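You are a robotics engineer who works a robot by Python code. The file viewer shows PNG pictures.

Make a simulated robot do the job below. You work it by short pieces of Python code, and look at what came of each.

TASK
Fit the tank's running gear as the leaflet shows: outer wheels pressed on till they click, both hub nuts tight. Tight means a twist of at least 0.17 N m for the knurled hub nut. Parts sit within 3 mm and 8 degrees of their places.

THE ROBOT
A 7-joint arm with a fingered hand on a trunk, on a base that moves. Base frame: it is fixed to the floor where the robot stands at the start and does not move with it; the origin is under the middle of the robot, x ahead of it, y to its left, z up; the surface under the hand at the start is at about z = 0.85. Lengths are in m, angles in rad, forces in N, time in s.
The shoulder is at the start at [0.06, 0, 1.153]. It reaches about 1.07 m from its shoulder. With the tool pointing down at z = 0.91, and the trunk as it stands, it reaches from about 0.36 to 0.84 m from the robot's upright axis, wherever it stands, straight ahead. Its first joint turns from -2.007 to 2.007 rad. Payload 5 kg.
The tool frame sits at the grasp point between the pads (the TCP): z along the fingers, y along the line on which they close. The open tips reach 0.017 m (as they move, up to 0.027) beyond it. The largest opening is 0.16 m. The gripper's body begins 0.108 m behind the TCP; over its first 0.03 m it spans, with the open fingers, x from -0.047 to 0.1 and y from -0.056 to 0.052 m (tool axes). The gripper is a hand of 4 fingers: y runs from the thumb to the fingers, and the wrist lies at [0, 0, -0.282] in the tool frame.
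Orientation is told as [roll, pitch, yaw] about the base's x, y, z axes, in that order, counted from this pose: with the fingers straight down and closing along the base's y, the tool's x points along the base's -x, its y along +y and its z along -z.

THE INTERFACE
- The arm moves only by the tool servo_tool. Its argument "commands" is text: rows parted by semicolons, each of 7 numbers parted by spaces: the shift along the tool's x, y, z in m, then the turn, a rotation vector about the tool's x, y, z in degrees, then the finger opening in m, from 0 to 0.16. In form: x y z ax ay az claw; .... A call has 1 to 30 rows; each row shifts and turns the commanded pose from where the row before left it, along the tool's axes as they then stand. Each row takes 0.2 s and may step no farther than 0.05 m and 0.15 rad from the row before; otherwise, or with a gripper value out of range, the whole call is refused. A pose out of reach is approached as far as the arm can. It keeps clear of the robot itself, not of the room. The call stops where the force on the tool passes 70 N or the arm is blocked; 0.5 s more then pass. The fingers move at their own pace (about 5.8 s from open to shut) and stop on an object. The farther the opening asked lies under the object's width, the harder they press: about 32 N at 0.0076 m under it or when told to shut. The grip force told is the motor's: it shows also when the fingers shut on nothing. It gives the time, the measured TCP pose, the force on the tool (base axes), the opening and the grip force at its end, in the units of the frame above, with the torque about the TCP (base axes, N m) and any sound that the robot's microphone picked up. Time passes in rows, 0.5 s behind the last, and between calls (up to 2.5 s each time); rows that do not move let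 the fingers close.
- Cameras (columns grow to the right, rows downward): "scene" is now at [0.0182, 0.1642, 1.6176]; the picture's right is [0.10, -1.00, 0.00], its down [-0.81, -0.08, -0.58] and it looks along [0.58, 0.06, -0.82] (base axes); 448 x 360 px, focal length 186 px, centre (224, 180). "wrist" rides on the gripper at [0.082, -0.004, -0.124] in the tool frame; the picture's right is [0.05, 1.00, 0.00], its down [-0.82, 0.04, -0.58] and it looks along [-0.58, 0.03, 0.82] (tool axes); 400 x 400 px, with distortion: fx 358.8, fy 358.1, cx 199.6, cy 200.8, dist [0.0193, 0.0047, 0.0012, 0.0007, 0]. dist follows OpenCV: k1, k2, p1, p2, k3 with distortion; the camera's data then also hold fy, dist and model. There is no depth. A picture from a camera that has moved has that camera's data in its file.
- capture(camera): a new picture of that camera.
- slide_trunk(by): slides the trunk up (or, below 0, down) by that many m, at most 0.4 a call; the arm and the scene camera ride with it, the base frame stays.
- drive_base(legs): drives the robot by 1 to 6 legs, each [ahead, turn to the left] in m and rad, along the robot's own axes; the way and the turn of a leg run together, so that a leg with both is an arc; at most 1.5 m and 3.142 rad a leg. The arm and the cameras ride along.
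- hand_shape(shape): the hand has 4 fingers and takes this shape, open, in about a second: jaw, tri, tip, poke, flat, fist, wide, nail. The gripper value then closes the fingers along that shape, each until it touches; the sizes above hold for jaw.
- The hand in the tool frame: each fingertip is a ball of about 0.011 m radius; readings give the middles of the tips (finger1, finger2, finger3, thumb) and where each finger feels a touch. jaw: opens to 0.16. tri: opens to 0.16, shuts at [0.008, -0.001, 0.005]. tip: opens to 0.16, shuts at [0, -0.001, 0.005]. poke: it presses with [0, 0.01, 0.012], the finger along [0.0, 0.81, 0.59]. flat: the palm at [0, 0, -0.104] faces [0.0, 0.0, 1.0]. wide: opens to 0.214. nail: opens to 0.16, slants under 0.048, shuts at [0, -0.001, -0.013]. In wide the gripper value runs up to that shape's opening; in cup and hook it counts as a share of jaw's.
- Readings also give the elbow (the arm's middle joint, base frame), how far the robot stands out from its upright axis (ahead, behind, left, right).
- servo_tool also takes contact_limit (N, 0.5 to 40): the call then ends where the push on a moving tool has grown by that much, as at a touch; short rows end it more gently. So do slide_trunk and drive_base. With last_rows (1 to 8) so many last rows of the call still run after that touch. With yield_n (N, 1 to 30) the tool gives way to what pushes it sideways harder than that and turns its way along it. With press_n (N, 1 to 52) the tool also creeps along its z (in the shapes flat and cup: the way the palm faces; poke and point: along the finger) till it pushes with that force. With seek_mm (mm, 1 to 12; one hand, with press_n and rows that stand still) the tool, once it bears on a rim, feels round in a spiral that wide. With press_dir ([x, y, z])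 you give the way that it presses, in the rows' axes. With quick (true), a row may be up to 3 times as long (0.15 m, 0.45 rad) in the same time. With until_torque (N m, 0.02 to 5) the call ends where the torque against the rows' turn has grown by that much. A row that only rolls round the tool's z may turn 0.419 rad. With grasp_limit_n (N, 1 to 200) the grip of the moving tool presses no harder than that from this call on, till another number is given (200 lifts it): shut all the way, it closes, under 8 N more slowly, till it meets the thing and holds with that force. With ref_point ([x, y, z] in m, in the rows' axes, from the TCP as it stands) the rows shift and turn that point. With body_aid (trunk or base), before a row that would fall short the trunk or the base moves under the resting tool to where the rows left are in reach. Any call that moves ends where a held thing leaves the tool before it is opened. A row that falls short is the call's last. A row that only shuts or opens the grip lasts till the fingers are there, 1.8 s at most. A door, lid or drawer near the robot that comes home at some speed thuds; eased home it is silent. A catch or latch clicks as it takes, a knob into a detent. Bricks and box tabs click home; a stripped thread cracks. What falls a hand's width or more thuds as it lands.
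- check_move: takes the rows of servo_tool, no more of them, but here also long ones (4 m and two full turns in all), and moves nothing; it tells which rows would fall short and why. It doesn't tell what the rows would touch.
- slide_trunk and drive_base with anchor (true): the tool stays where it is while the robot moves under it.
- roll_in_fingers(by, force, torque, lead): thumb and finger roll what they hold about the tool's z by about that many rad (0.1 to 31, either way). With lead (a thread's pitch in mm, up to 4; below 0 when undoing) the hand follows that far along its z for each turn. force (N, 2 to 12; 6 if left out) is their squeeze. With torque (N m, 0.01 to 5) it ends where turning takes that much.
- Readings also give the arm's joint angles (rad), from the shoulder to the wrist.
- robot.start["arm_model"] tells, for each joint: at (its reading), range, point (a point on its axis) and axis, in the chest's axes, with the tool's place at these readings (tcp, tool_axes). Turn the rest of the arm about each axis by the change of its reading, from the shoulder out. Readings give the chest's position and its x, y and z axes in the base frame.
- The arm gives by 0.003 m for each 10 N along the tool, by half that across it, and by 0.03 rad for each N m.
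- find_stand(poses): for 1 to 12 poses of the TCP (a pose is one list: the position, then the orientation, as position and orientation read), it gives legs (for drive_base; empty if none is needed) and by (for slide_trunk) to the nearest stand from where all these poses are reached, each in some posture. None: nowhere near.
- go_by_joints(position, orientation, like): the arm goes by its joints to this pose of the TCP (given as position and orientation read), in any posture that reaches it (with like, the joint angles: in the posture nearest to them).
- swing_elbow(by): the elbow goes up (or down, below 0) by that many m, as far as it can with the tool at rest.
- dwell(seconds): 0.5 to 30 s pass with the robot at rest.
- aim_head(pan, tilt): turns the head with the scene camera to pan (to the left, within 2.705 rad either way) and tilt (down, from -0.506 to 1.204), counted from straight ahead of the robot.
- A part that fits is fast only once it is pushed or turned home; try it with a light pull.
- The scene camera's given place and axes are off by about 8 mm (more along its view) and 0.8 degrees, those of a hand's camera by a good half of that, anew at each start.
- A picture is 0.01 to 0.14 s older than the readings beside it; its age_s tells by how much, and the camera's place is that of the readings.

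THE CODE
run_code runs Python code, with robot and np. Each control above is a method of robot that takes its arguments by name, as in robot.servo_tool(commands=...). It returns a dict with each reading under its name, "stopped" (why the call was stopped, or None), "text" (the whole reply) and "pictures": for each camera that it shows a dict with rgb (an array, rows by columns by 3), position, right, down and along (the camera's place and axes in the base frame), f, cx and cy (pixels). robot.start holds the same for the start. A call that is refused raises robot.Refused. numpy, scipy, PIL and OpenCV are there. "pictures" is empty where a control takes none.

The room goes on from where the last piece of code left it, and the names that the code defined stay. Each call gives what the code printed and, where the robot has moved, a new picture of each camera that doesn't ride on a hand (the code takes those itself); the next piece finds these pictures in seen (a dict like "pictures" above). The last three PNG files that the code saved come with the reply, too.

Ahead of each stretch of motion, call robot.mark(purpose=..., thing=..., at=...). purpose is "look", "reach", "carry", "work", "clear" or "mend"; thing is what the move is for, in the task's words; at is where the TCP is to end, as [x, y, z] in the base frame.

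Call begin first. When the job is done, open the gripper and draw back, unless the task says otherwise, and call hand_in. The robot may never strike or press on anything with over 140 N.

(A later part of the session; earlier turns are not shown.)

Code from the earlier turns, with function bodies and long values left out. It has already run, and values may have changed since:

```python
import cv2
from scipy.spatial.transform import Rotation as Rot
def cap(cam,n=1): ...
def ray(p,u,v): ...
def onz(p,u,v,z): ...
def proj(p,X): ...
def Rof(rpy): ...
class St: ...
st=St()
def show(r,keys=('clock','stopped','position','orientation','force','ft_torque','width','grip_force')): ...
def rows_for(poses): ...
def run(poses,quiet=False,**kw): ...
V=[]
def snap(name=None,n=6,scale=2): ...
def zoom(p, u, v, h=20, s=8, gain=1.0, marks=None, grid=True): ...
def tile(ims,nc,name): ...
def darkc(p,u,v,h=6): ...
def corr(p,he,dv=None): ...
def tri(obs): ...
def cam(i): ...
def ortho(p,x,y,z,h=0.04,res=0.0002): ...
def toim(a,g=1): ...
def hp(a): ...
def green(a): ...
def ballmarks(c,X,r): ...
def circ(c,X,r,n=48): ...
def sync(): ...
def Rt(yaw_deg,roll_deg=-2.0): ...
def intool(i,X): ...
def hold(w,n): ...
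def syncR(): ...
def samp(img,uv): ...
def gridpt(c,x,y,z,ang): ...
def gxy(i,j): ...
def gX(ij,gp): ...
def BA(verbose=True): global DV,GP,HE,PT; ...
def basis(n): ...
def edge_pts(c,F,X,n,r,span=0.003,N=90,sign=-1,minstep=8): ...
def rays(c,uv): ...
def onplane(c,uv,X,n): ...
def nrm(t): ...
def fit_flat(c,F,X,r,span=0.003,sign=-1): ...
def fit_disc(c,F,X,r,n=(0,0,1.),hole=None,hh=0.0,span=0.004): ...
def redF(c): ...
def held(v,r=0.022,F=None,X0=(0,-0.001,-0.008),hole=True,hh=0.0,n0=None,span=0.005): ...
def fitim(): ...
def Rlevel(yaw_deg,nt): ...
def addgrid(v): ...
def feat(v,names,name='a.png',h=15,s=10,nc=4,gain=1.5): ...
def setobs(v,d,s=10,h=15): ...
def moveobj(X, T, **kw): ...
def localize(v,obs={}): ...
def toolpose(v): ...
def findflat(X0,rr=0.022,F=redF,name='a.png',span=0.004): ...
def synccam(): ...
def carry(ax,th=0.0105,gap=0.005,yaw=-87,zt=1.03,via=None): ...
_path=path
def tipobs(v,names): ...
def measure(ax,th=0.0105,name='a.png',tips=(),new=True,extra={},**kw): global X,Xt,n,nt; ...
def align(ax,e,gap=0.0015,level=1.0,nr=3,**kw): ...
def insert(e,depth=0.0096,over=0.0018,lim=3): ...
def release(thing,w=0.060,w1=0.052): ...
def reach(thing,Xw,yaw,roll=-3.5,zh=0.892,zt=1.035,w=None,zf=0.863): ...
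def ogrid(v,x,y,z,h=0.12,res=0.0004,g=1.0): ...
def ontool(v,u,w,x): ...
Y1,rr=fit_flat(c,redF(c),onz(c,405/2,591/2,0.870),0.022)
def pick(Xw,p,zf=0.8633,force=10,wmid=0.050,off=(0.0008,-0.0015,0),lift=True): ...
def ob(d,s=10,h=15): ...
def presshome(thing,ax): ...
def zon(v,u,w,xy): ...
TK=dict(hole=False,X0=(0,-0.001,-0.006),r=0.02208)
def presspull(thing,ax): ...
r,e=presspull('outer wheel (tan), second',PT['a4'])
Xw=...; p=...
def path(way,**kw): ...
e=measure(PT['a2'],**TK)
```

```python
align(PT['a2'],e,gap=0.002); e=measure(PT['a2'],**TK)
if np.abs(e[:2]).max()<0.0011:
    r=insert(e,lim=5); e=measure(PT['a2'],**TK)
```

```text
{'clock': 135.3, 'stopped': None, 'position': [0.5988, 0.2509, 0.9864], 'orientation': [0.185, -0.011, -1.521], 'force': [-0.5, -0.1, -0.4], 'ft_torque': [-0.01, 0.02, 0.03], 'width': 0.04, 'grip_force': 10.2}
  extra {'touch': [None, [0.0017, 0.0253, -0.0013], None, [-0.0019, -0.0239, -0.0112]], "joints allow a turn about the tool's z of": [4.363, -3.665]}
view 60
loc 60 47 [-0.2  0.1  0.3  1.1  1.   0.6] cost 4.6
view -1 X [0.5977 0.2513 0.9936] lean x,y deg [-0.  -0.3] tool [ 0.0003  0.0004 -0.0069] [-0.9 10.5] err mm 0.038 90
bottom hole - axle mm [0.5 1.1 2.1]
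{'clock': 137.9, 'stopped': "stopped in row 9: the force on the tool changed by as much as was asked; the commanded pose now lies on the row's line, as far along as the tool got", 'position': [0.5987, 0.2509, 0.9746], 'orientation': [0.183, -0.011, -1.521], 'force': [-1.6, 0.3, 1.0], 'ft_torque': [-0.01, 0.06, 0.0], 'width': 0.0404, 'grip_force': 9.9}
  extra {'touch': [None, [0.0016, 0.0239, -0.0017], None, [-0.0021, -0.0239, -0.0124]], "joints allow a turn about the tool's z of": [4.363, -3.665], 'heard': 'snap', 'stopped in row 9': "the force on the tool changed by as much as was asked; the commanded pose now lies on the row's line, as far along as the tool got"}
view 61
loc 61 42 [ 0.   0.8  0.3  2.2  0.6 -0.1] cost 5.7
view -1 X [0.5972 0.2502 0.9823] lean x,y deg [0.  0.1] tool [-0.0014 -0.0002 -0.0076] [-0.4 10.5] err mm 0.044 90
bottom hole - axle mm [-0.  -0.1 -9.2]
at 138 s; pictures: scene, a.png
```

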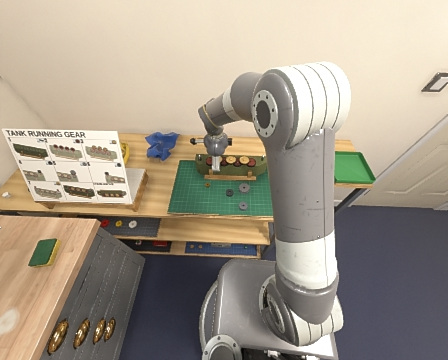

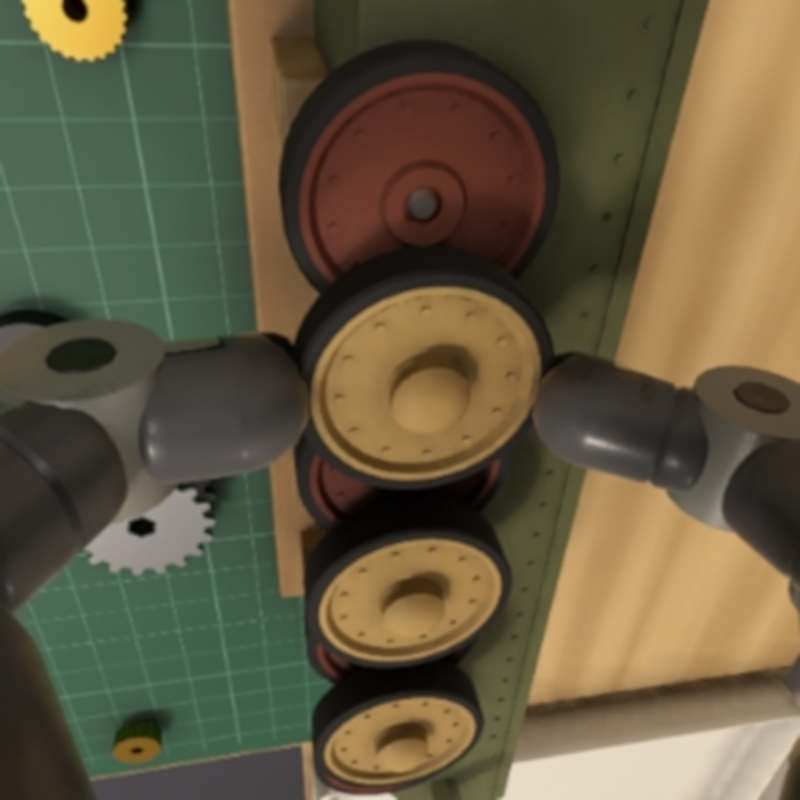

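```python
r,e=presspull('outer wheel (tan), third',PT['a2'])
def notgreen(c): f=c['fl']; return 100*(f[:,:,0]-f[:,:,1])/(f[:,:,1]+8)
for v in (1,56,58,53):
    c=cam(v); print('spacer',v,fit_flat(c,redF(c),PT['spc'],0.018,0.003),fit_flat(c,redF(c),PT['spc'],0.0055,0.002,sign=1))
for v in (1,29,30,31):
    c=cam(v); print('idler',v,fit_flat(c,redF(c),PT['idl'],0.021,0.003),fit_flat(c,redF(c),PT['idl'],0.004,0.002,sign=1))
def oz(v,X,z,h,res,g=1.3): return toim(ortho(cam(v),X[0],X[1],z,h,res),g)
tile([oz(v,PT['spr'],0.8774,0.03,0.00015,1) for v in (45,47,40)]+[oz(v,PT['sR'],z,0.012,0.00006,1.6) for v,z in ((36,0.982),(36,0.956),(41,0.982))],3,'b.png')
tile([zoom(V[36],296,48,30,10,1.6),zoom(V[41],262,298,42,7.14,1.3),zoom(V[21],285,37,42,7.14,1.5),zoom(V[30],275,355,60,5,1.5)],2,'c.png')
```

```text
{'clock': 139.6, 'stopped': None, 'position': [0.5986, 0.2509, 0.975], 'orientation': [0.181, -0.01, -1.525], 'force': [-1.1, 0.3, -3.6], 'ft_torque': [-0.02, 0.06, -0.02], 'width': 0.0403, 'grip_force': 10.1}
  extra {'mean force': [-0.02, -0.14, -3.18], 'touch': [None, [0.0022, 0.0233, -0.0026], None, [-0.0016, -0.0239, -0.0119]], "joints allow a turn about the tool's z of": [4.363, -3.665]}
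view 62
loc 62 42 [ 0.1 -0.9  1.1 -0.   0.6  0.1] cost 7.0
view -1 X [0.5972 0.2503 0.9822] lean x,y deg [0.1 0.2] tool [ 0.0002 -0.0003 -0.0063] [-0.4 10.4] err mm 0.045 90
bottom hole - axle mm [ 0.  -0.1 -9.3]
spacer 1 (array([0.49447615, 0.1818741 , 0.86765761]), np.float64(0.018505243557398472)) (array([0.4945058 , 0.18177598, 0.86765761]), np.float64(0.006522026727334582))
spacer 56 (array([0.4946092 , 0.18098125, 0.86765761]), np.float64(0.018540533229304074)) (array([0.49485081, 0.1807155 , 0.86765761]), np.float64(0.005707678456631129))
spacer 58 (array([0.49510346, 0.18008473, 0.86765761]), np.float64(0.019165305536953683)) (array([0.49483052, 0.18062863, 0.86765761]), np.float64(0.0056361910650310106))
spacer 53 (array([0.49396795, 0.1818919 , 0.86765761]), np.float64(0.01869992317676893)) (array([0.49396578, 0.18163394, 0.86765761]), np.float64(0.006538429764963621))
idler 1 (array([0.42705938, 0.11419386, 0.8749553 ]), np.float64(0.020260815572360945)) (array([0.42704247, 0.11414958, 0.8749553 ]), np.float64(0.004051592220087233))
idler 29 (array([0.42711049, 0.11414824, 0.8749553 ]), np.float64(0.02013029207002967)) (array([0.4267917 , 0.11454278, 0.8749553 ]), np.float64(0.004089746708223242))
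idler 30 (array([0.42706291, 0.11408888, 0.8749553 ]), np.float64(0.020101263098355793)) (array([0.42663397, 0.11485381, 0.8749553 ]), np.float64(0.003913785582183645))
idler 31 (array([0.42713439, 0.11416   , 0.8749553 ]), np.float64(0.020141086258336407)) (array([0.42673685, 0.11470515, 0.8749553 ]), np.float64(0.0040061654277602134))
at 140 s; pictures: scene, a.png, b.png, c.png
```

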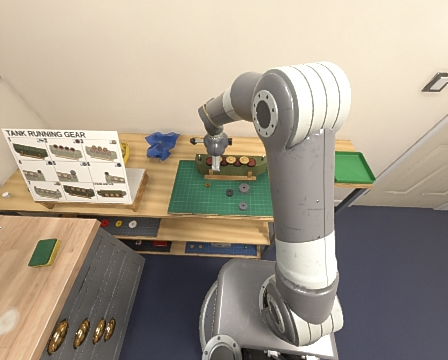

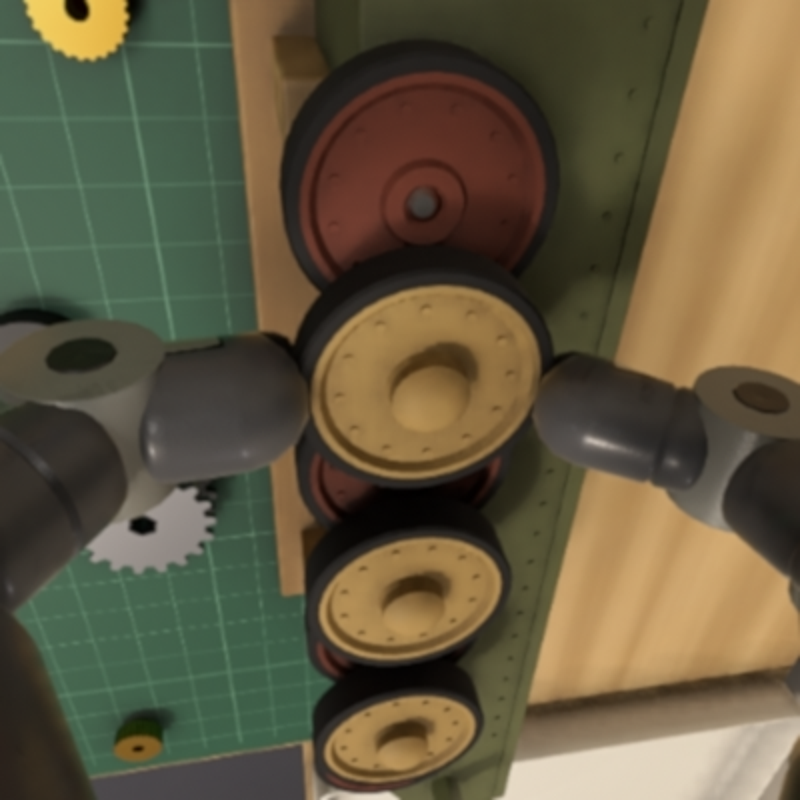

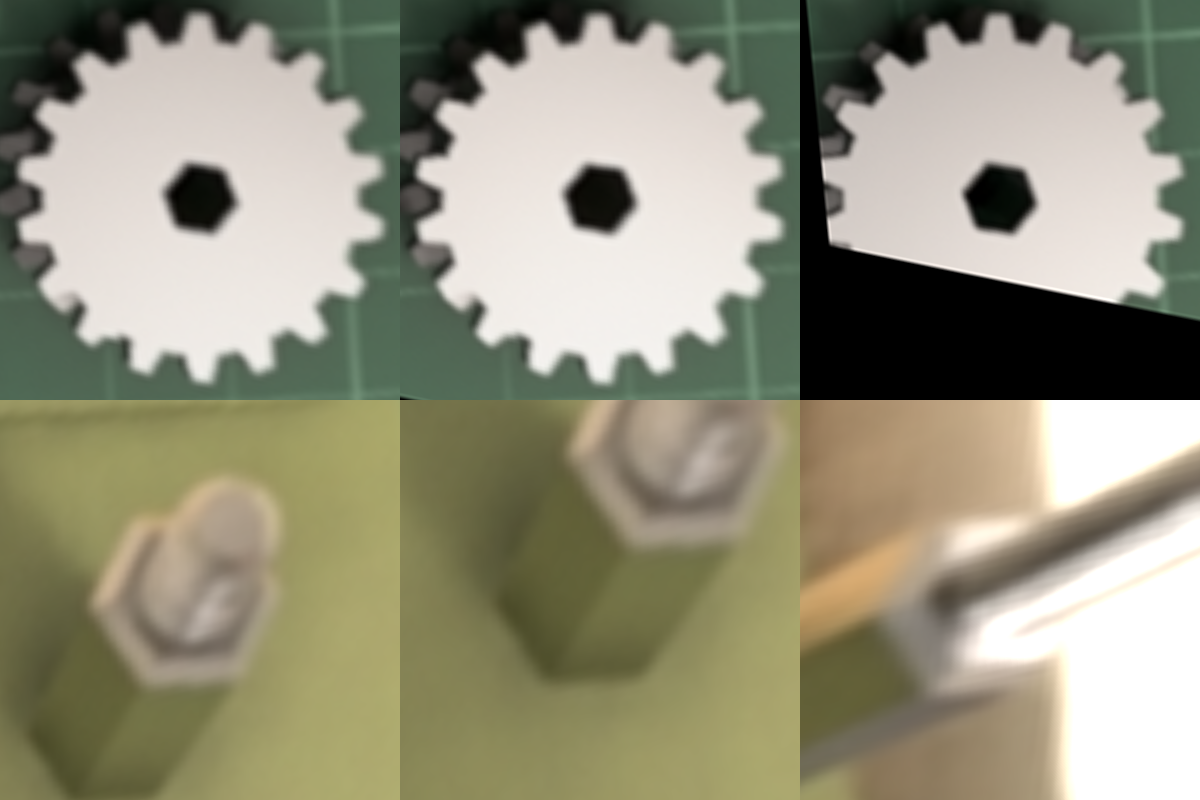

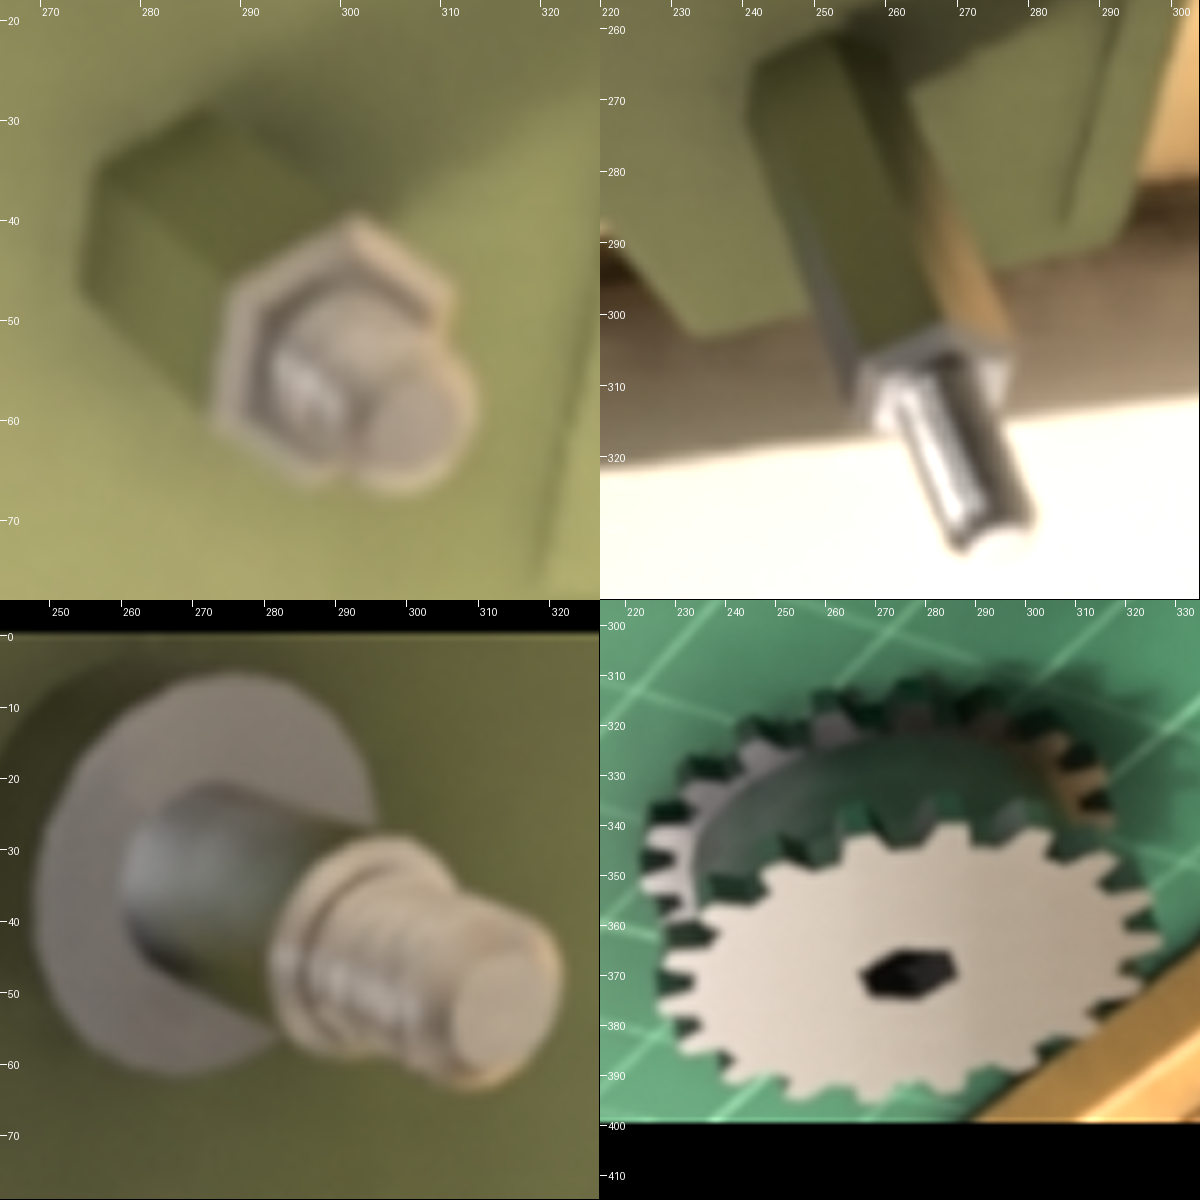

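```python
PT['spc']=np.array([0.4942,0.1817,0.8684])
release('outer wheel (tan), third',w=0.058)
reach('spacer ring',PT['spc'],-17,roll=-5,zt=1.04,zh=0.90,w=0.046,zf=0.862)
Xw,p,R=findflat(PT['spc'],rr=0.0185,span=0.003)
for k in ('n1','spr','idl'): print(k,(R.T@(PT[k]-p)).round(4))
```

```text
{'clock': 140.9, 'stopped': None, 'position': [0.5983, 0.2489, 0.9961], 'orientation': [0.185, -0.011, -1.521], 'force': [-0.8, 0.3, 0.8], 'ft_torque': [-0.02, 0.0, 0.0], 'width': 0.0567, 'grip_force': 0.1}
  extra {"joints allow a turn about the tool's z of": [4.363, -3.665]}
{'clock': 144.0, 'stopped': None, 'position': [0.4949, 0.1842, 0.9002], 'orientation': [0.085, 0.0, -0.295], 'force': [1.3, 0.2, 0.0], 'ft_torque': [-0.02, 0.05, 0.01], 'width': 0.0475, 'grip_force': 0.1}
  extra {"joints allow a turn about the tool's z of": [5.76, -2.618], 'heard': 'pop'}
[[0.0299, 0.1257, -0.0149], [0.0004, 0.0337, -0.012], [-0.0298, 0.1246, -0.0146], [0.0005, -0.036, -0.0144]]
view 63
loc 63 23 [0.5 1.1 0.3 0.6 0.7 0.6] cost 8.0
part [0.4945 0.182  0.8684] r 0.0189 tcp [0.4959 0.1848 0.9002]
n1 [0.0039 0.1094 0.0376]
spr [-0.0462 -0.0613  0.0175]
idl [ 0.0455 -0.0894  0.0177]
at 144 s; pictures: scene, a.png
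```

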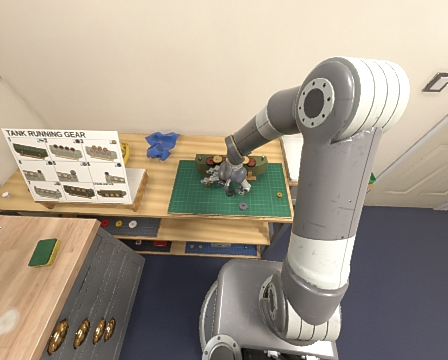

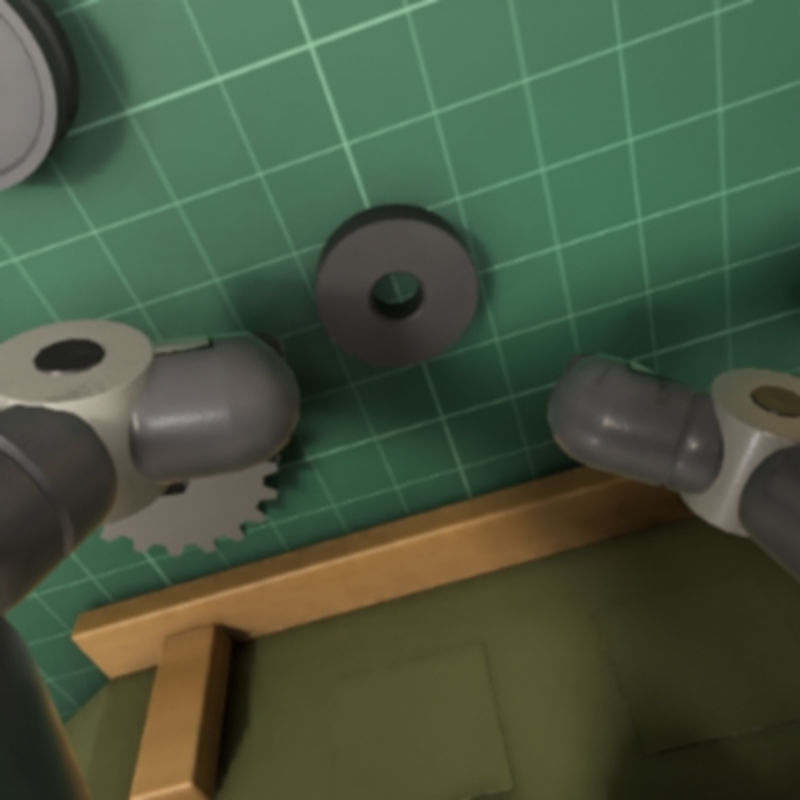

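```python
S2=cap('scene',12)
tile([zoom(S2,228,172,45,11,1.1)],1,'a.png')
# replay
sv=(st.p.copy(),st.R.copy())
st.p=np.array([0.5983,0.2489,0.9961]); st.R=Rof([0.185,-0.011,-1.521]); T=sv[0]; zt=1.04
ps=path([np.r_[st.p[:2]+0.03*(T[:2]-st.p[:2]),zt],np.r_[T[:2]+0.1*(st.p[:2]-T[:2]),zt-0.005],T],R=sv[1],v=0.035,blend=0.05,w=0.046)
for p_,R_,_ in ps: print(p_.round(3),'f3',(p_+R_@[-0.03,0.125,-0.015]).round(3),'f3in',(p_+R_@[-0.03,0.1,0.002]).round(3),'f2',(p_+R_@[0,0.034,-0.012]).round(3))
st.p,st.R=sv
```

```text
[0.598 0.249 1.001] f3 [0.719 0.225 1.039] f3in [0.698 0.224 1.018] f2 [0.629 0.25  1.019]
[0.597 0.248 1.015] f3 [0.721 0.24  1.052] f3in [0.699 0.236 1.031] f2 [0.628 0.254 1.033]
[0.586 0.241 1.033] f3 [0.71  0.248 1.069] f3in [0.69  0.241 1.048] f2 [0.616 0.251 1.051]
[0.566 0.228 1.038] f3 [0.688 0.25  1.072] f3in [0.668 0.241 1.052] f2 [0.595 0.241 1.055]
[0.545 0.215 1.037] f3 [0.664 0.252 1.071] f3in [0.645 0.24  1.05 ] f2 [0.572 0.232 1.054]
[0.525 0.202 1.031] f3 [0.639 0.254 1.063] f3in [0.622 0.24  1.043] f2 [0.55  0.222 1.047]
[0.509 0.192 1.015] f3 [0.617 0.258 1.046] f3in [0.601 0.241 1.026] f2 [0.532 0.215 1.031]
[0.503 0.188 0.992] f3 [0.601 0.266 1.021] f3in [0.587 0.248 1.002] f2 [0.522 0.213 1.008]
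[0.5   0.186 0.967] f3 [0.589 0.276 0.996] f3in [0.577 0.256 0.976] f2 [0.517 0.214 0.983]
[0.498 0.185 0.943] f3 [0.576 0.285 0.97 ] f3in [0.566 0.264 0.95 ] f2 [0.512 0.215 0.958]
[0.497 0.184 0.919] f3 [0.561 0.293 0.945] f3in [0.554 0.271 0.926] f2 [0.506 0.215 0.934]
[0.495 0.183 0.905] f3 [0.56  0.292 0.931] f3in [0.553 0.27  0.911] f2 [0.505 0.215 0.92 ]
[0.495 0.183 0.9  ] f3 [0.56  0.292 0.926] f3in [0.553 0.27  0.907] f2 [0.505 0.214 0.915]
at 144 s; pictures: a.png
```

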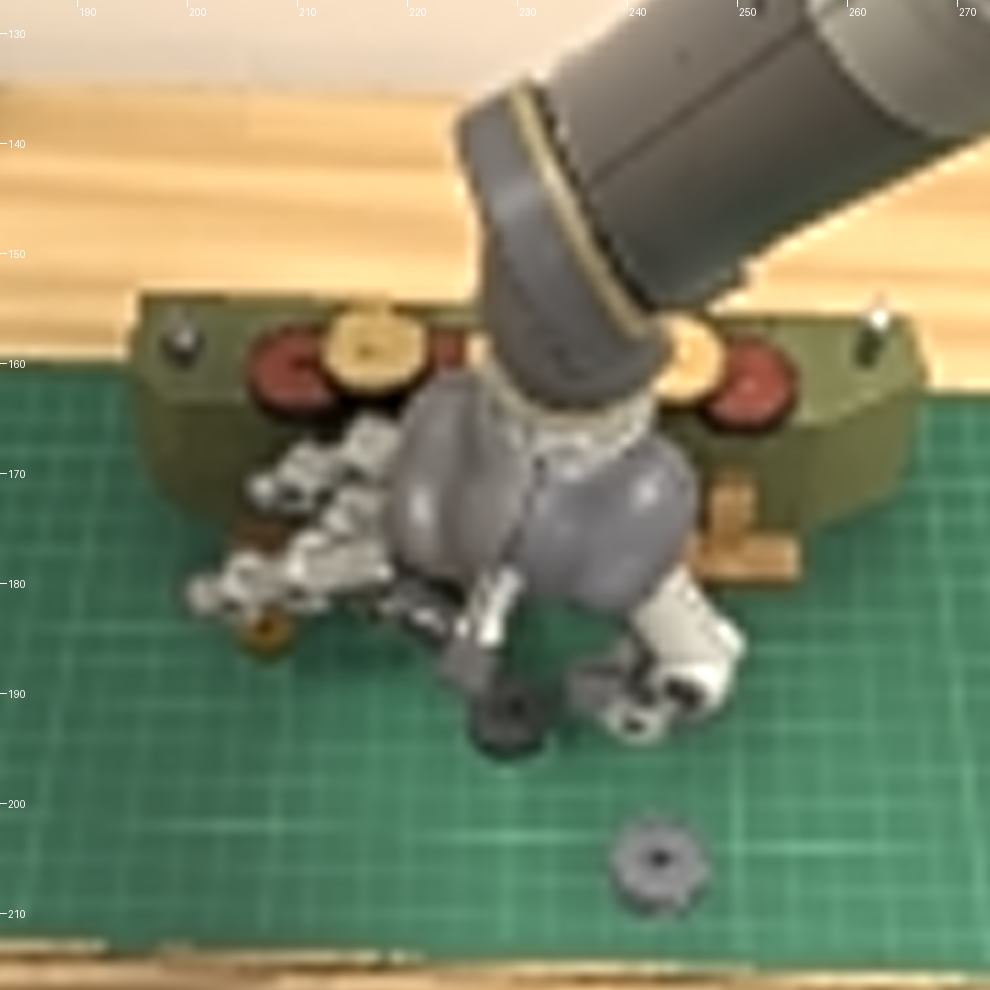

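```python
HULL=np.array([[0.581,0.339],[0.600,0.361],[0.643,0.363],[0.664,0.021],[0.6316,0.013],[0.598,0.058]],np.float32)
CYL={k:(PT[k][:2],0.0245,0.959,0.97) for k in('a1','a3','a5','a7')}
CYL.update({k:(PT[k][:2],0.0245,0.971,0.983) for k in('a2','a4','a6')})
CYL.update({k+'cap':(PT[k][:2],0.008,0.971,0.989) for k in('a2','a4','a6')})
CYL.update(sL=(PT['sL'][:2],0.004,0.956,0.989),sR=(PT['sR'][:2],0.006,0.956,0.993),spr=(PT['spr'][:2],0.028,0.859,0.8775),idl=(PT['idl'][:2],0.0205,0.859,0.875),n1=(PT['n1'][:2],0.0125,0.859,0.873),n2=(PT['n2'][:2],0.0125,0.859,0.873),spc=(PT['spc'][:2],0.0185,0.859,0.8685))
c=cam(63); cr=[onz(c,u/2,v/2,0.871)[:2] for u,v in [(74,635),(600,483)]]; print('cradle edge',np.round(cr,4))
c=cam(56); print(onz(c,626/2,521/2,0.871), onz(c,586/2,795/2,0.92))
POLY={'hull':(HULL,0.859,0.956),'cradle':(np.array([[0.553,0.317],[0.6,0.32],[0.6,0.055],[0.569,0.055]],np.float32),0.859,0.872),
 'postL':(np.array([[0.568,0.29],[0.59,0.29],[0.59,0.268],[0.569,0.268]],np.float32),0.859,0.93),'postR':(np.array([[0.578,0.102],[0.6,0.102],[0.6,0.08],[0.579,0.08]],np.float32),0.859,0.93),
 'tray':(np.array([[0.59,-0.108],[0.85,-0.094],[0.86,-0.29],[0.6,-0.3]],np.float32),0.85,0.883)}
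def seg(a,b,r,k=6): return [(np.array(a)+(np.array(b)-np.array(a))*t,r) for t in np.linspace(0,1,k)]
def handpts(w,shape='nail'):
    h=w/2+0.011; S=[]
    for x in (-0.03,0.03):
        S+=seg((x,0.04,-0.11),(x,0.125,-0.015),0.013,10)+seg((x,0.04,-0.11),(x,0.095,0.005),0.013,10)
    if shape=='nail':
        S+=seg((0,h,-0.011),(0,h+0.024,-0.021),0.012,3)+seg((0,h+0.024,-0.021),(0,h+0.045,-0.05),0.013,3)+seg((0,h+0.045,-0.05),(0,0.04,-0.11),0.013)
        S+=seg((0,-h-0.002,-0.013),(0,-h-0.026,-0.019),0.0135,3)+seg((0,-h-0.026,-0.019),(0,-h-0.045,-0.06),0.015,4)+seg((0,-h-0.045,-0.06),(0,-0.04,-0.11),0.016)
    else:
        S+=seg((0,h,0.006),(0,h+0.025,-0.05),0.012)+seg((0,h+0.025,-0.05),(0,0.04,-0.11),0.013)+seg((0,-h,0.004),(0,-h-0.03,-0.055),0.0145)+seg((0,-h-0.03,-0.055),(0,-0.04,-0.11),0.016)
    S+=[(np.array([x,y,-0.124]),0.02) for x in (-0.03,0,0.03) for y in (-0.036,0,0.036)]+[(np.array([0.085,-0.007,-0.123]),0.017),(np.array([0.06,-0.007,-0.128]),0.012)]
    return np.array([s[0] for s in S]),np.array([s[1] for s in S])
def clearance(ps,w,skip=(),obj=None,shape='nail',thr=0.015):
    H,Rr=handpts(w,shape)
    if obj is not None:
        ro,zb=obj; t=np.linspace(0,2*np.pi,12,endpoint=False); H=np.r_[H,np.c_[ro*np.cos(t),ro*np.sin(t),0*t+zb]]; Rr=np.r_[Rr,0*t]
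    out={}; prev=(st.p,st.R)
    for i,(p_,R_,_) in enumerate(ps):
        rv=Rot.from_matrix(prev[1].T@R_).as_rotvec()
        for f in (0.25,0.5,0.75,1):
            P=prev[0]+f*(p_-prev[0])+H@(prev[1]@Rot.from_rotvec(rv*f).as_matrix()).T
            for k,o in list(CYL.items())+list(POLY.items()):
                if k in skip: continue
                if len(o)==4: dx=np.linalg.norm(P[:,:2]-o[0],axis=1)-o[1]
                else: dx=-np.array([cv2.pointPolygonTest(o[0]*1000,(float(a*1000),float(b*1000)),True) for a,b in P[:,:2]])/1000
                dz=np.maximum(o[-2]-P[:,2],P[:,2]-o[-1]); d=(np.hypot(np.maximum(dx,0),np.maximum(dz,0))-Rr); j=d.argmin()
                if d[j]<thr and d[j]<out.get(k,(9,))[0]: out[k]=(round(float(d[j]),4),i,H[j].round(3).tolist())
        prev=(p_,R_)
    print('clearance',out); return min([v[0] for v in out.values()]+[thr])
def path2(way,r0=0.0,r1=0.78,**kw):
    ps=_path(way,**kw); n_=len(ps); R2=ps[-1][1]; rv=Rot.from_matrix(st.R.T@R2).as_rotvec(); i0=int(n_*r0)
    m=min(n_,max(int(n_*r1),i0+int(np.ceil(np.linalg.norm(rv)/0.14))+1)); i0=min(i0,m-1-int(np.ceil(np.linalg.norm(rv)/0.14)))
    return [(p_,st.R@Rot.from_rotvec(rv*np.clip((i-i0)/max(1,m-1-i0),0,1)).as_matrix(),w_) for i,(p_,_,w_) in enumerate(ps)]
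sync(); syncR()
ps=path2([[0.485,0.186,0.93],[0.49,0.195,1.04],[0.598,0.25,1.04],[0.598,0.25,1.012]],R=Rt(-87,2),w=0.058,v=0.027,blend=0.04,r0=0.4,r1=1.0)
if clearance(ps,0.058)>0.003:
    robot.mark(purpose='mend',thing='outer wheel (tan), third: press on again',at=[0.598,0.25,0.978])
    r=run(ps); print(r['fingertips']); snap('a.png',scale=2.5); localize(-1); c=cam(-1)
    for k,z in (('a1',0.9695),('a2',0.9823),('a4',0.9823),('a6',0.9823)):
        Xk,nk,uv,er=fit_disc(c,redF(c),np.r_[PT[k][:2],z],0.02208,span=0.003); print(k,((Xk-np.r_[PT[k][:2],z])*1000).round(1),np.degrees(nk[:2]).round(1),round(er*1000,3))
```

```text
cradle edge [[0.5768 0.0592]
 [0.5667 0.2233]]
[0.55339115 0.31863355 0.871     ] [0.57615151 0.27346876 0.92      ]
clearance {'a1': (0.0082, 2, [-0.03, 0.125, -0.015]), 'a2': (0.0113, 4, [-0.03, 0.095, 0.005]), 'hull': (0.0117, 0, [-0.03, 0.125, -0.015]), 'postL': (-0.0034, 0, [-0.03, 0.125, -0.015])}
at 144 s; pictures: none, as the robot has not moved
```

```python
POLY['postL']=(np.array([[0.573,0.29],[0.59,0.29],[0.59,0.268],[0.574,0.268]],np.float32),0.859,0.925)
def wheels(keys=('a1','a2','a4','a6')):
    c=cam(-1)
    for k in keys:
        z=0.9695 if k in('a1','a3','a5','a7') else 0.9823
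        Xk,nk,uv,er=fit_disc(c,redF(c),np.r_[PT[k][:2],z],0.02208,span=0.003); print(k,'off mm',((Xk-np.r_[PT[k][:2],z])*1000).round(1),'lean',np.degrees(nk[:2]).round(1),round(er*1000,3))
robot.mark(purpose='mend',thing='outer wheel (tan), third: press on again',at=[0.598,0.25,0.978])
r=run(ps); print(r['fingertips']); snap('a.png',scale=2.5); localize(-1); wheels()
```

```text
{'clock': 147.1, 'stopped': None, 'position': [0.598, 0.2478, 1.0139], 'orientation': [-0.032, -0.004, -1.523], 'force': [-0.7, -1.5, -0.7], 'ft_torque': [0.05, 0.06, -0.02], 'width': 0.0573, 'grip_force': 0.0}
  extra {"joints allow a turn about the tool's z of": [4.712, -3.316]}
[[0.0299, 0.1257, -0.0149], [0.0006, 0.0397, -0.004], [-0.0298, 0.1246, -0.0146], [-0.0006, -0.0408, -0.0069]]
view 64
loc 64 56 [-0.9 -0.2  0.   2.1  0.3  0.1] cost 8.0
a1 off mm [-0.1  0.2  0.1] lean [-0.1 -0.5] 0.009
a2 off mm [-0.1  0.2  1.5] lean [ 0.1 -0.1] 0.048
a4 off mm [-0.1  0.5  0.6] lean [0.  0.1] 0.044
a6 off mm [-0.2  1.4  1.1] lean [0.1 0. ] 0.049
at 147 s; pictures: scene, a.png
```

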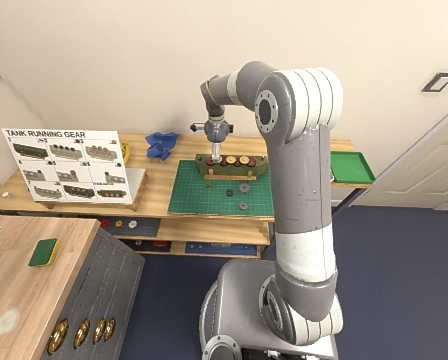

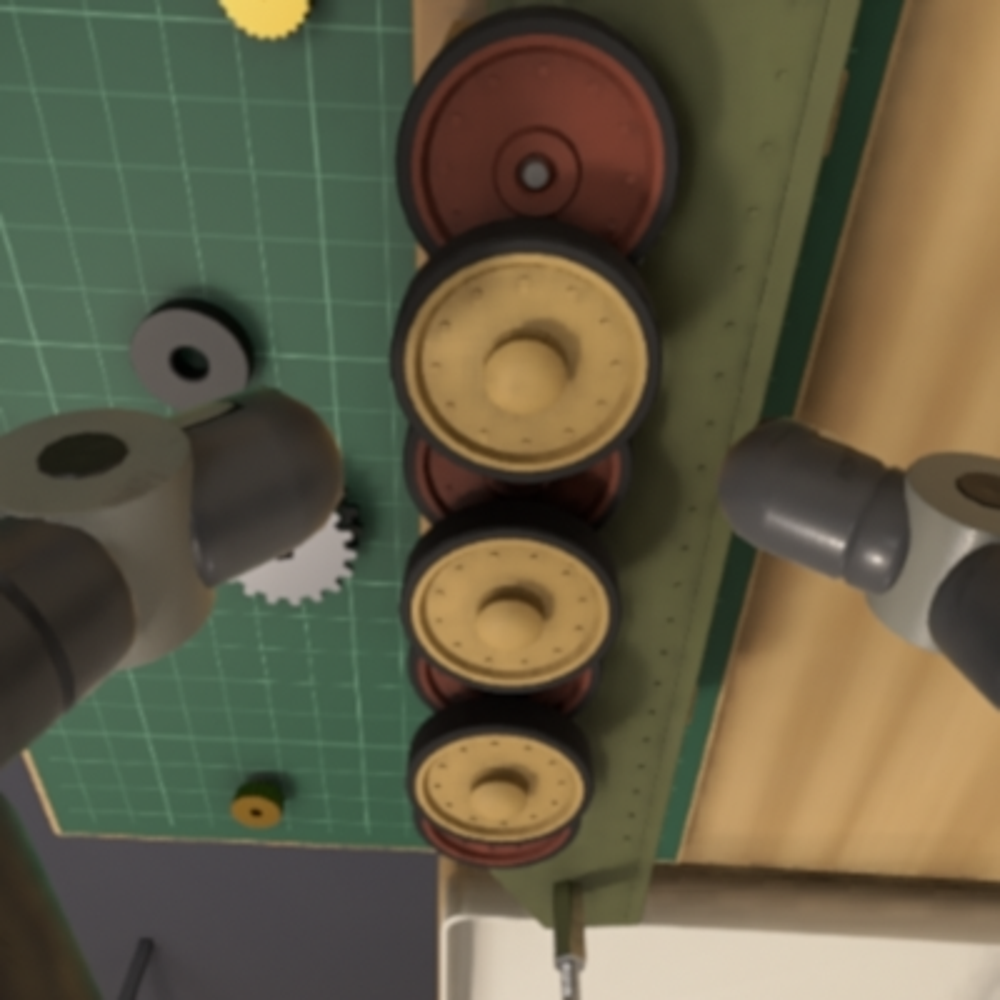

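```python
p,R=toolpose(-1)
ok=pick(np.r_[PT['a2'][:2],0.9838],p,zf=0.978,lift=False)
if ok:
    r=run([(st.p-[0,0,z],st.R,st.w) for z in (0.001,0.0025,0.004,0.005,0.005)],contact_limit=16)
    e=measure(PT['a2'],**TK)
```

```text
{'clock': 149.6, 'stopped': None, 'position': [0.5992, 0.2513, 0.9766], 'orientation': [-0.032, -0.001, -1.517], 'force': [0.4, 0.7, -0.5], 'ft_torque': [-0.01, -0.01, -0.03], 'width': 0.0495, 'grip_force': 0.1}
  extra {"joints allow a turn about the tool's z of": [4.538, -3.491]}
[[0.0304, 0.124, -0.0151], [-0.0002, 0.0343, -0.0093], [-0.0292, 0.1243, -0.0143], [-0.0002, -0.0379, -0.0129]]
view 65
{'clock': 150.9, 'stopped': None, 'position': [0.5993, 0.2514, 0.9771], 'orientation': [-0.032, -0.001, -1.516], 'force': [-0.1, 0.2, 0.7], 'ft_torque': [0.0, 0.03, 0.04], 'width': 0.0442, 'grip_force': 7.4}
  extra {'mean force': [0.05, -0.17, 0.44], 'touch': [None, [0.0015, 0.0214, -0.0085], None, [-0.0024, -0.0274, -0.004]], "joints allow a turn about the tool's z of": [4.538, -3.491]}
[[0.0294, 0.1131, -0.0057], [0.0003, 0.0296, -0.0122], [-0.0299, 0.1128, -0.0063], [-0.0001, -0.0349, -0.0144]]
view 66
{'clock': 152.0, 'stopped': None, 'position': [0.5991, 0.2508, 0.9744], 'orientation': [-0.033, -0.001, -1.517], 'force': [0.5, -0.8, 6.9], 'ft_torque': [-0.04, 0.15, -0.01], 'width': 0.0406, 'grip_force': 10.3}
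  extra {'touch': [None, [0.0007, 0.0224, -0.0096], None, [-0.0028, -0.0265, -0.0039]], "joints allow a turn about the tool's z of": [4.538, -3.491], 'heard': 'snap'}
view 67
loc 67 53 [-0.7  0.7  0.7  0.8  0.6 -0.6] cost 7.7
view -1 X [0.5967 0.2502 0.9821] lean x,y deg [-2.3 -0. ] tool [-0.0012 -0.002  -0.0069] [ 0.1 -4.2] err mm 0.046 90
bottom hole - axle mm [-0.1 -0.1 -9.4]
at 152 s; pictures: scene, b.png, a.png
```

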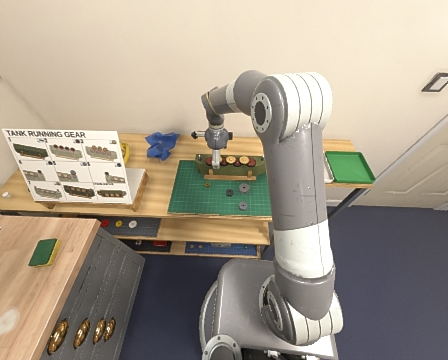

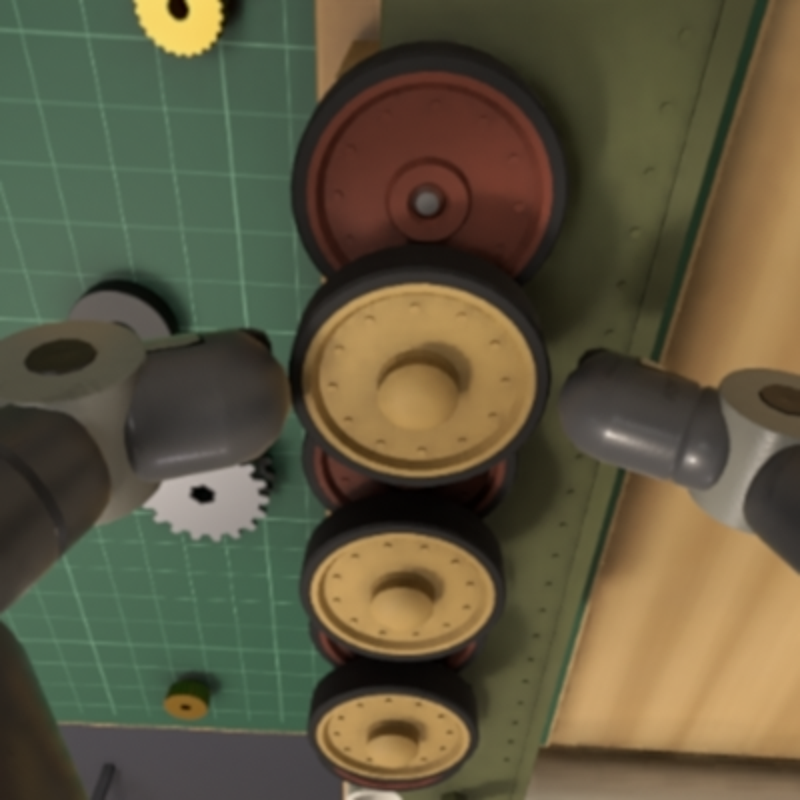

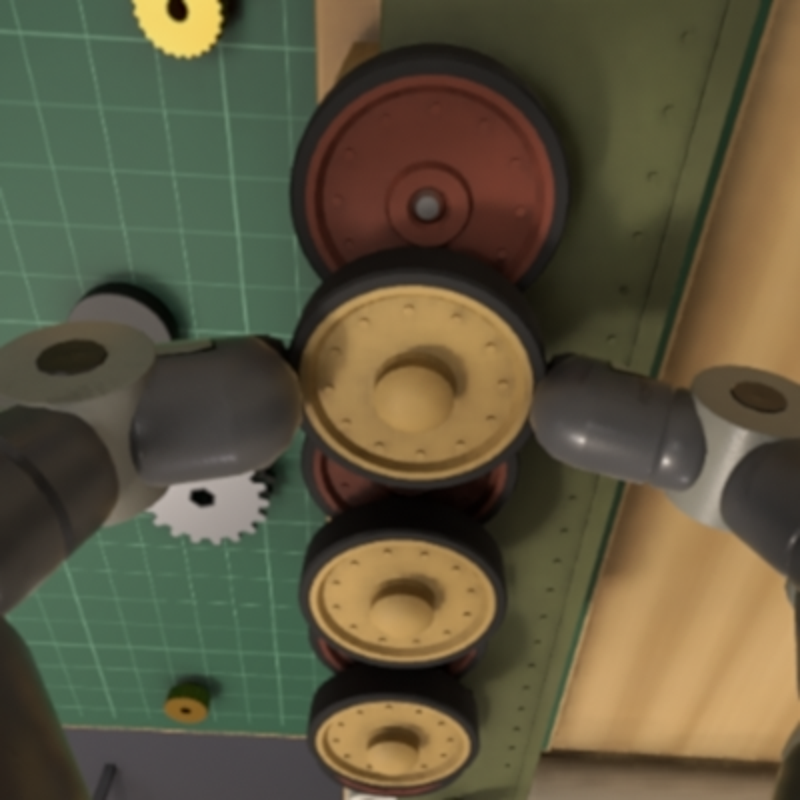

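```python
r=run([(st.p+[0,0,z],st.R,st.w) for z in (0.002,0.004,0.005,0.005,0.005)])
e=measure(PT['a2'],**TK)
def T2(l): return tri([(cam(v),(u/s-0.5+0.5/s,w/s-0.5+0.5/s)) for v,u,w,s in l]).round(4)
print('cradle L',T2([(18,264,35,2.5),(19,277,87,2.5),(23,712,601,2),(2,507,343,2.5)]),'R',T2([(40,259,295,2),(28,277,598,2),(2,509,783,2.5),(1,333,377,2.5)]))
print('postL',T2([(19,354,278,2.5),(2,535,475,2.5),(56,586,795,2),(3,410,829,2.5)]),T2([(19,364,359,2.5),(2,536,514,2.5),(56,586,795,2),(3,398,873,2.5)]))
```

```text
{'clock': 153.1, 'stopped': None, 'position': [0.5993, 0.2489, 0.9758], 'orientation': [-0.033, -0.001, -1.517], 'force': [1.6, -0.2, 0.1], 'ft_torque': [-0.01, 0.04, -0.01], 'width': 0.0439, 'grip_force': 10.0}
  extra {'mean force': [0.45, 0.02, -0.2], 'touch': [None, [0.0007, 0.0219, -0.0093], None, [-0.0029, -0.0271, -0.0031]], "joints allow a turn about the tool's z of": [4.538, -3.491]}
view 68
loc 68 51 [ 0.5  1.  -0.1  1.6 -0.6 -0.6] cost 7.3
view -1 X [0.5967 0.2502 0.9824] lean x,y deg [-2. -0.] tool [ 0.0006 -0.0033 -0.0066] [ 0.1 -3.8] err mm 0.041 90
bottom hole - axle mm [-0.2 -0.1 -9. ]
cradle L [0.5614 0.3153 0.8687] R [0.5773 0.0577 0.8709]
postL [0.5725 0.2847 0.9183] [0.5743 0.2741 0.9211]
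at 153 s; pictures: scene, a.png
```

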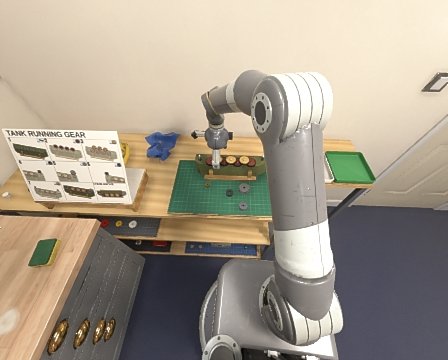

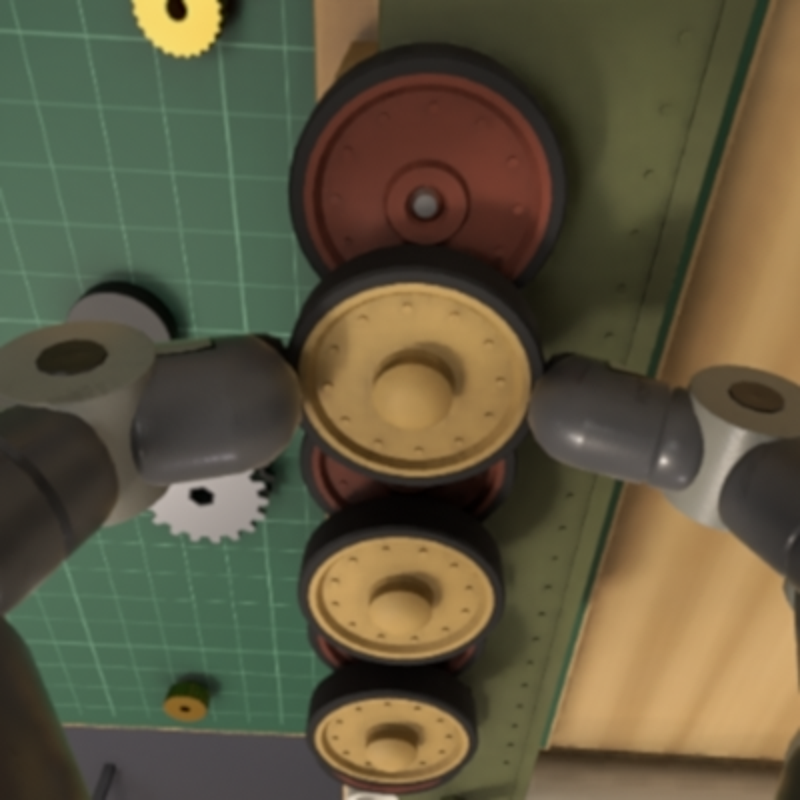

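```python
POLY['cradle']=(np.array([[0.5614,0.3153],[0.6,0.318],[0.6,0.059],[0.5773,0.0577]],np.float32),0.859,0.8705)
r=run([(st.p+[0,0,z],st.R,st.w) for z in (0.001,0.001,0.001)])
e=measure(PT['a2'],**TK)
if r['mean force'][2]<-0.8 and 'heard' not in r and e[2]<-0.0083:
    release('outer wheel (tan), third',w=0.058); snap('b.png'); localize(-1); wheels()
    sync(); syncR()
    ps=path2([[0.595,0.247,1.04],[0.488,0.186,1.04],[0.488,0.184,0.94],[0.494,0.183,0.895]],R=Rt(-15.5,-3.5),w=0.046,v=0.026,blend=0.04,r0=0.05,r1=0.6)
    clearance(ps,0.046)
```

```text
{'clock': 153.8, 'stopped': None, 'position': [0.5991, 0.2508, 0.9784], 'orientation': [-0.029, -0.002, -1.519], 'force': [2.7, 0.1, 0.3], 'ft_torque': [0.01, -0.09, -0.03], 'width': 0.0437, 'grip_force': 9.6}
  extra {'mean force': [2.12, -0.65, -0.17], 'touch': [None, [0.0007, 0.0226, -0.0072], None, [-0.0028, -0.0274, -0.0026]], "joints allow a turn about the tool's z of": [4.538, -3.491]}
view 69
loc 69 51 [-0.4  1.   1.4  1.9  1.   1.7] cost 10.6
view -1 X [0.5969 0.2503 0.982 ] lean x,y deg [-0.   0.2] tool [-0.0015 -0.0019 -0.0021] [ 0.2 -1.7] err mm 0.048 90
bottom hole - axle mm [-0.3 -0.1 -9.5]
at 154 s; pictures: scene, a.png
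```

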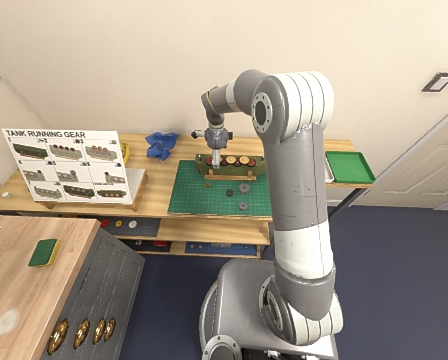

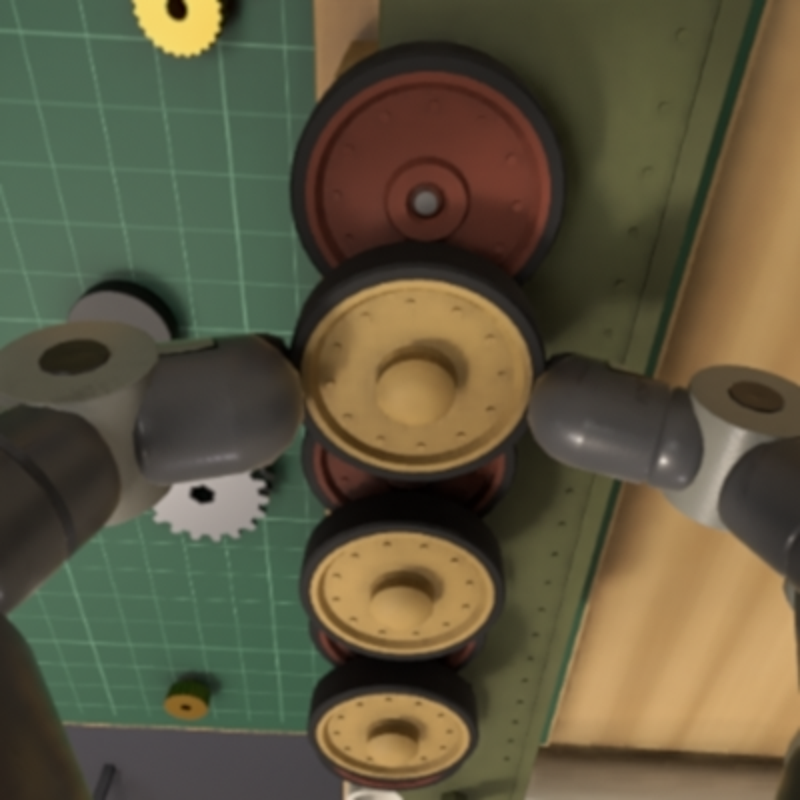

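```python
release('outer wheel (tan), third',w=0.058); snap('b.png'); localize(-1); wheels()
sync(); syncR()
ps=path2([[0.595,0.247,1.04],[0.488,0.186,1.04],[0.488,0.184,0.94],[0.494,0.183,0.895]],R=Rt(-15.5,-3.5),w=0.046,v=0.026,blend=0.04,r0=0.05,r1=0.6)
if clearance(ps,0.046,skip=('spc',))>0.002:
    robot.mark(purpose='reach',thing='spacer ring',at=[0.4945,0.183,0.8625])
    r=run(ps); print(r['fingertips'])
    Xw,p,R=findflat(PT['spc'],rr=0.0185,span=0.003)
    for k in ('n1','spr','idl'): print(k,(R.T@(PT[k]-Xw)).round(4))
```

```text
{'clock': 155.1, 'stopped': None, 'position': [0.5983, 0.25, 0.9992], 'orientation': [-0.029, -0.002, -1.519], 'force': [0.6, -0.8, 0.4], 'ft_torque': [0.0, 0.01, 0.01], 'width': 0.0554, 'grip_force': 0.0}
  extra {"joints allow a turn about the tool's z of": [4.538, -3.491]}
view 70
loc 70 54 [-0.8  0.1  0.4  1.4  0.5 -0.5] cost 7.3
a1 off mm [-0.1  0.2  0. ] lean [-0.  -0.8] 0.009
a2 off mm [-0.1  0.2  0.2] lean [ 0.1 -0.1] 0.025
a4 off mm [-0.1  0.4  0.4] lean [0.  0.2] 0.048
a6 off mm [-0.2  1.2  0.9] lean [0.  0.2] 0.051
clearance {'a2': (0.0066, 8, [-0.03, 0.095, 0.005]), 'a1': (0.0086, 11, [-0.03, 0.116, -0.026]), 'postL': (0.0045, 13, [-0.03, 0.125, -0.015]), 'hull': (0.0146, 13, [-0.03, 0.125, -0.015])}
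{'clock': 158.4, 'stopped': None, 'position': [0.4948, 0.1835, 0.8962], 'orientation': [0.065, 0.003, -0.271], 'force': [0.2, 1.2, 0.5], 'ft_torque': [0.0, 0.01, -0.01], 'width': 0.0477, 'grip_force': 0.0}
  extra {"joints allow a turn about the tool's z of": [5.76, -2.618]}
[[0.0301, 0.1253, -0.015], [0.0002, 0.0335, -0.0112], [-0.0291, 0.1172, -0.0066], [0.0007, -0.0349, -0.0134]]
view 71
loc 71 21 [ 0.4  1.3 -0.7  1.4  1.1 -0.4] cost 9.0
part [0.4945 0.182  0.8684] r 0.019 tcp [0.4949 0.1847 0.8947]
n1 [0.0008 0.1154 0.0037]
spr [-0.0452 -0.0568 -0.0128]
idl [ 0.0471 -0.0827 -0.0118]
at 158 s; pictures: scene, b.png, a.png
```

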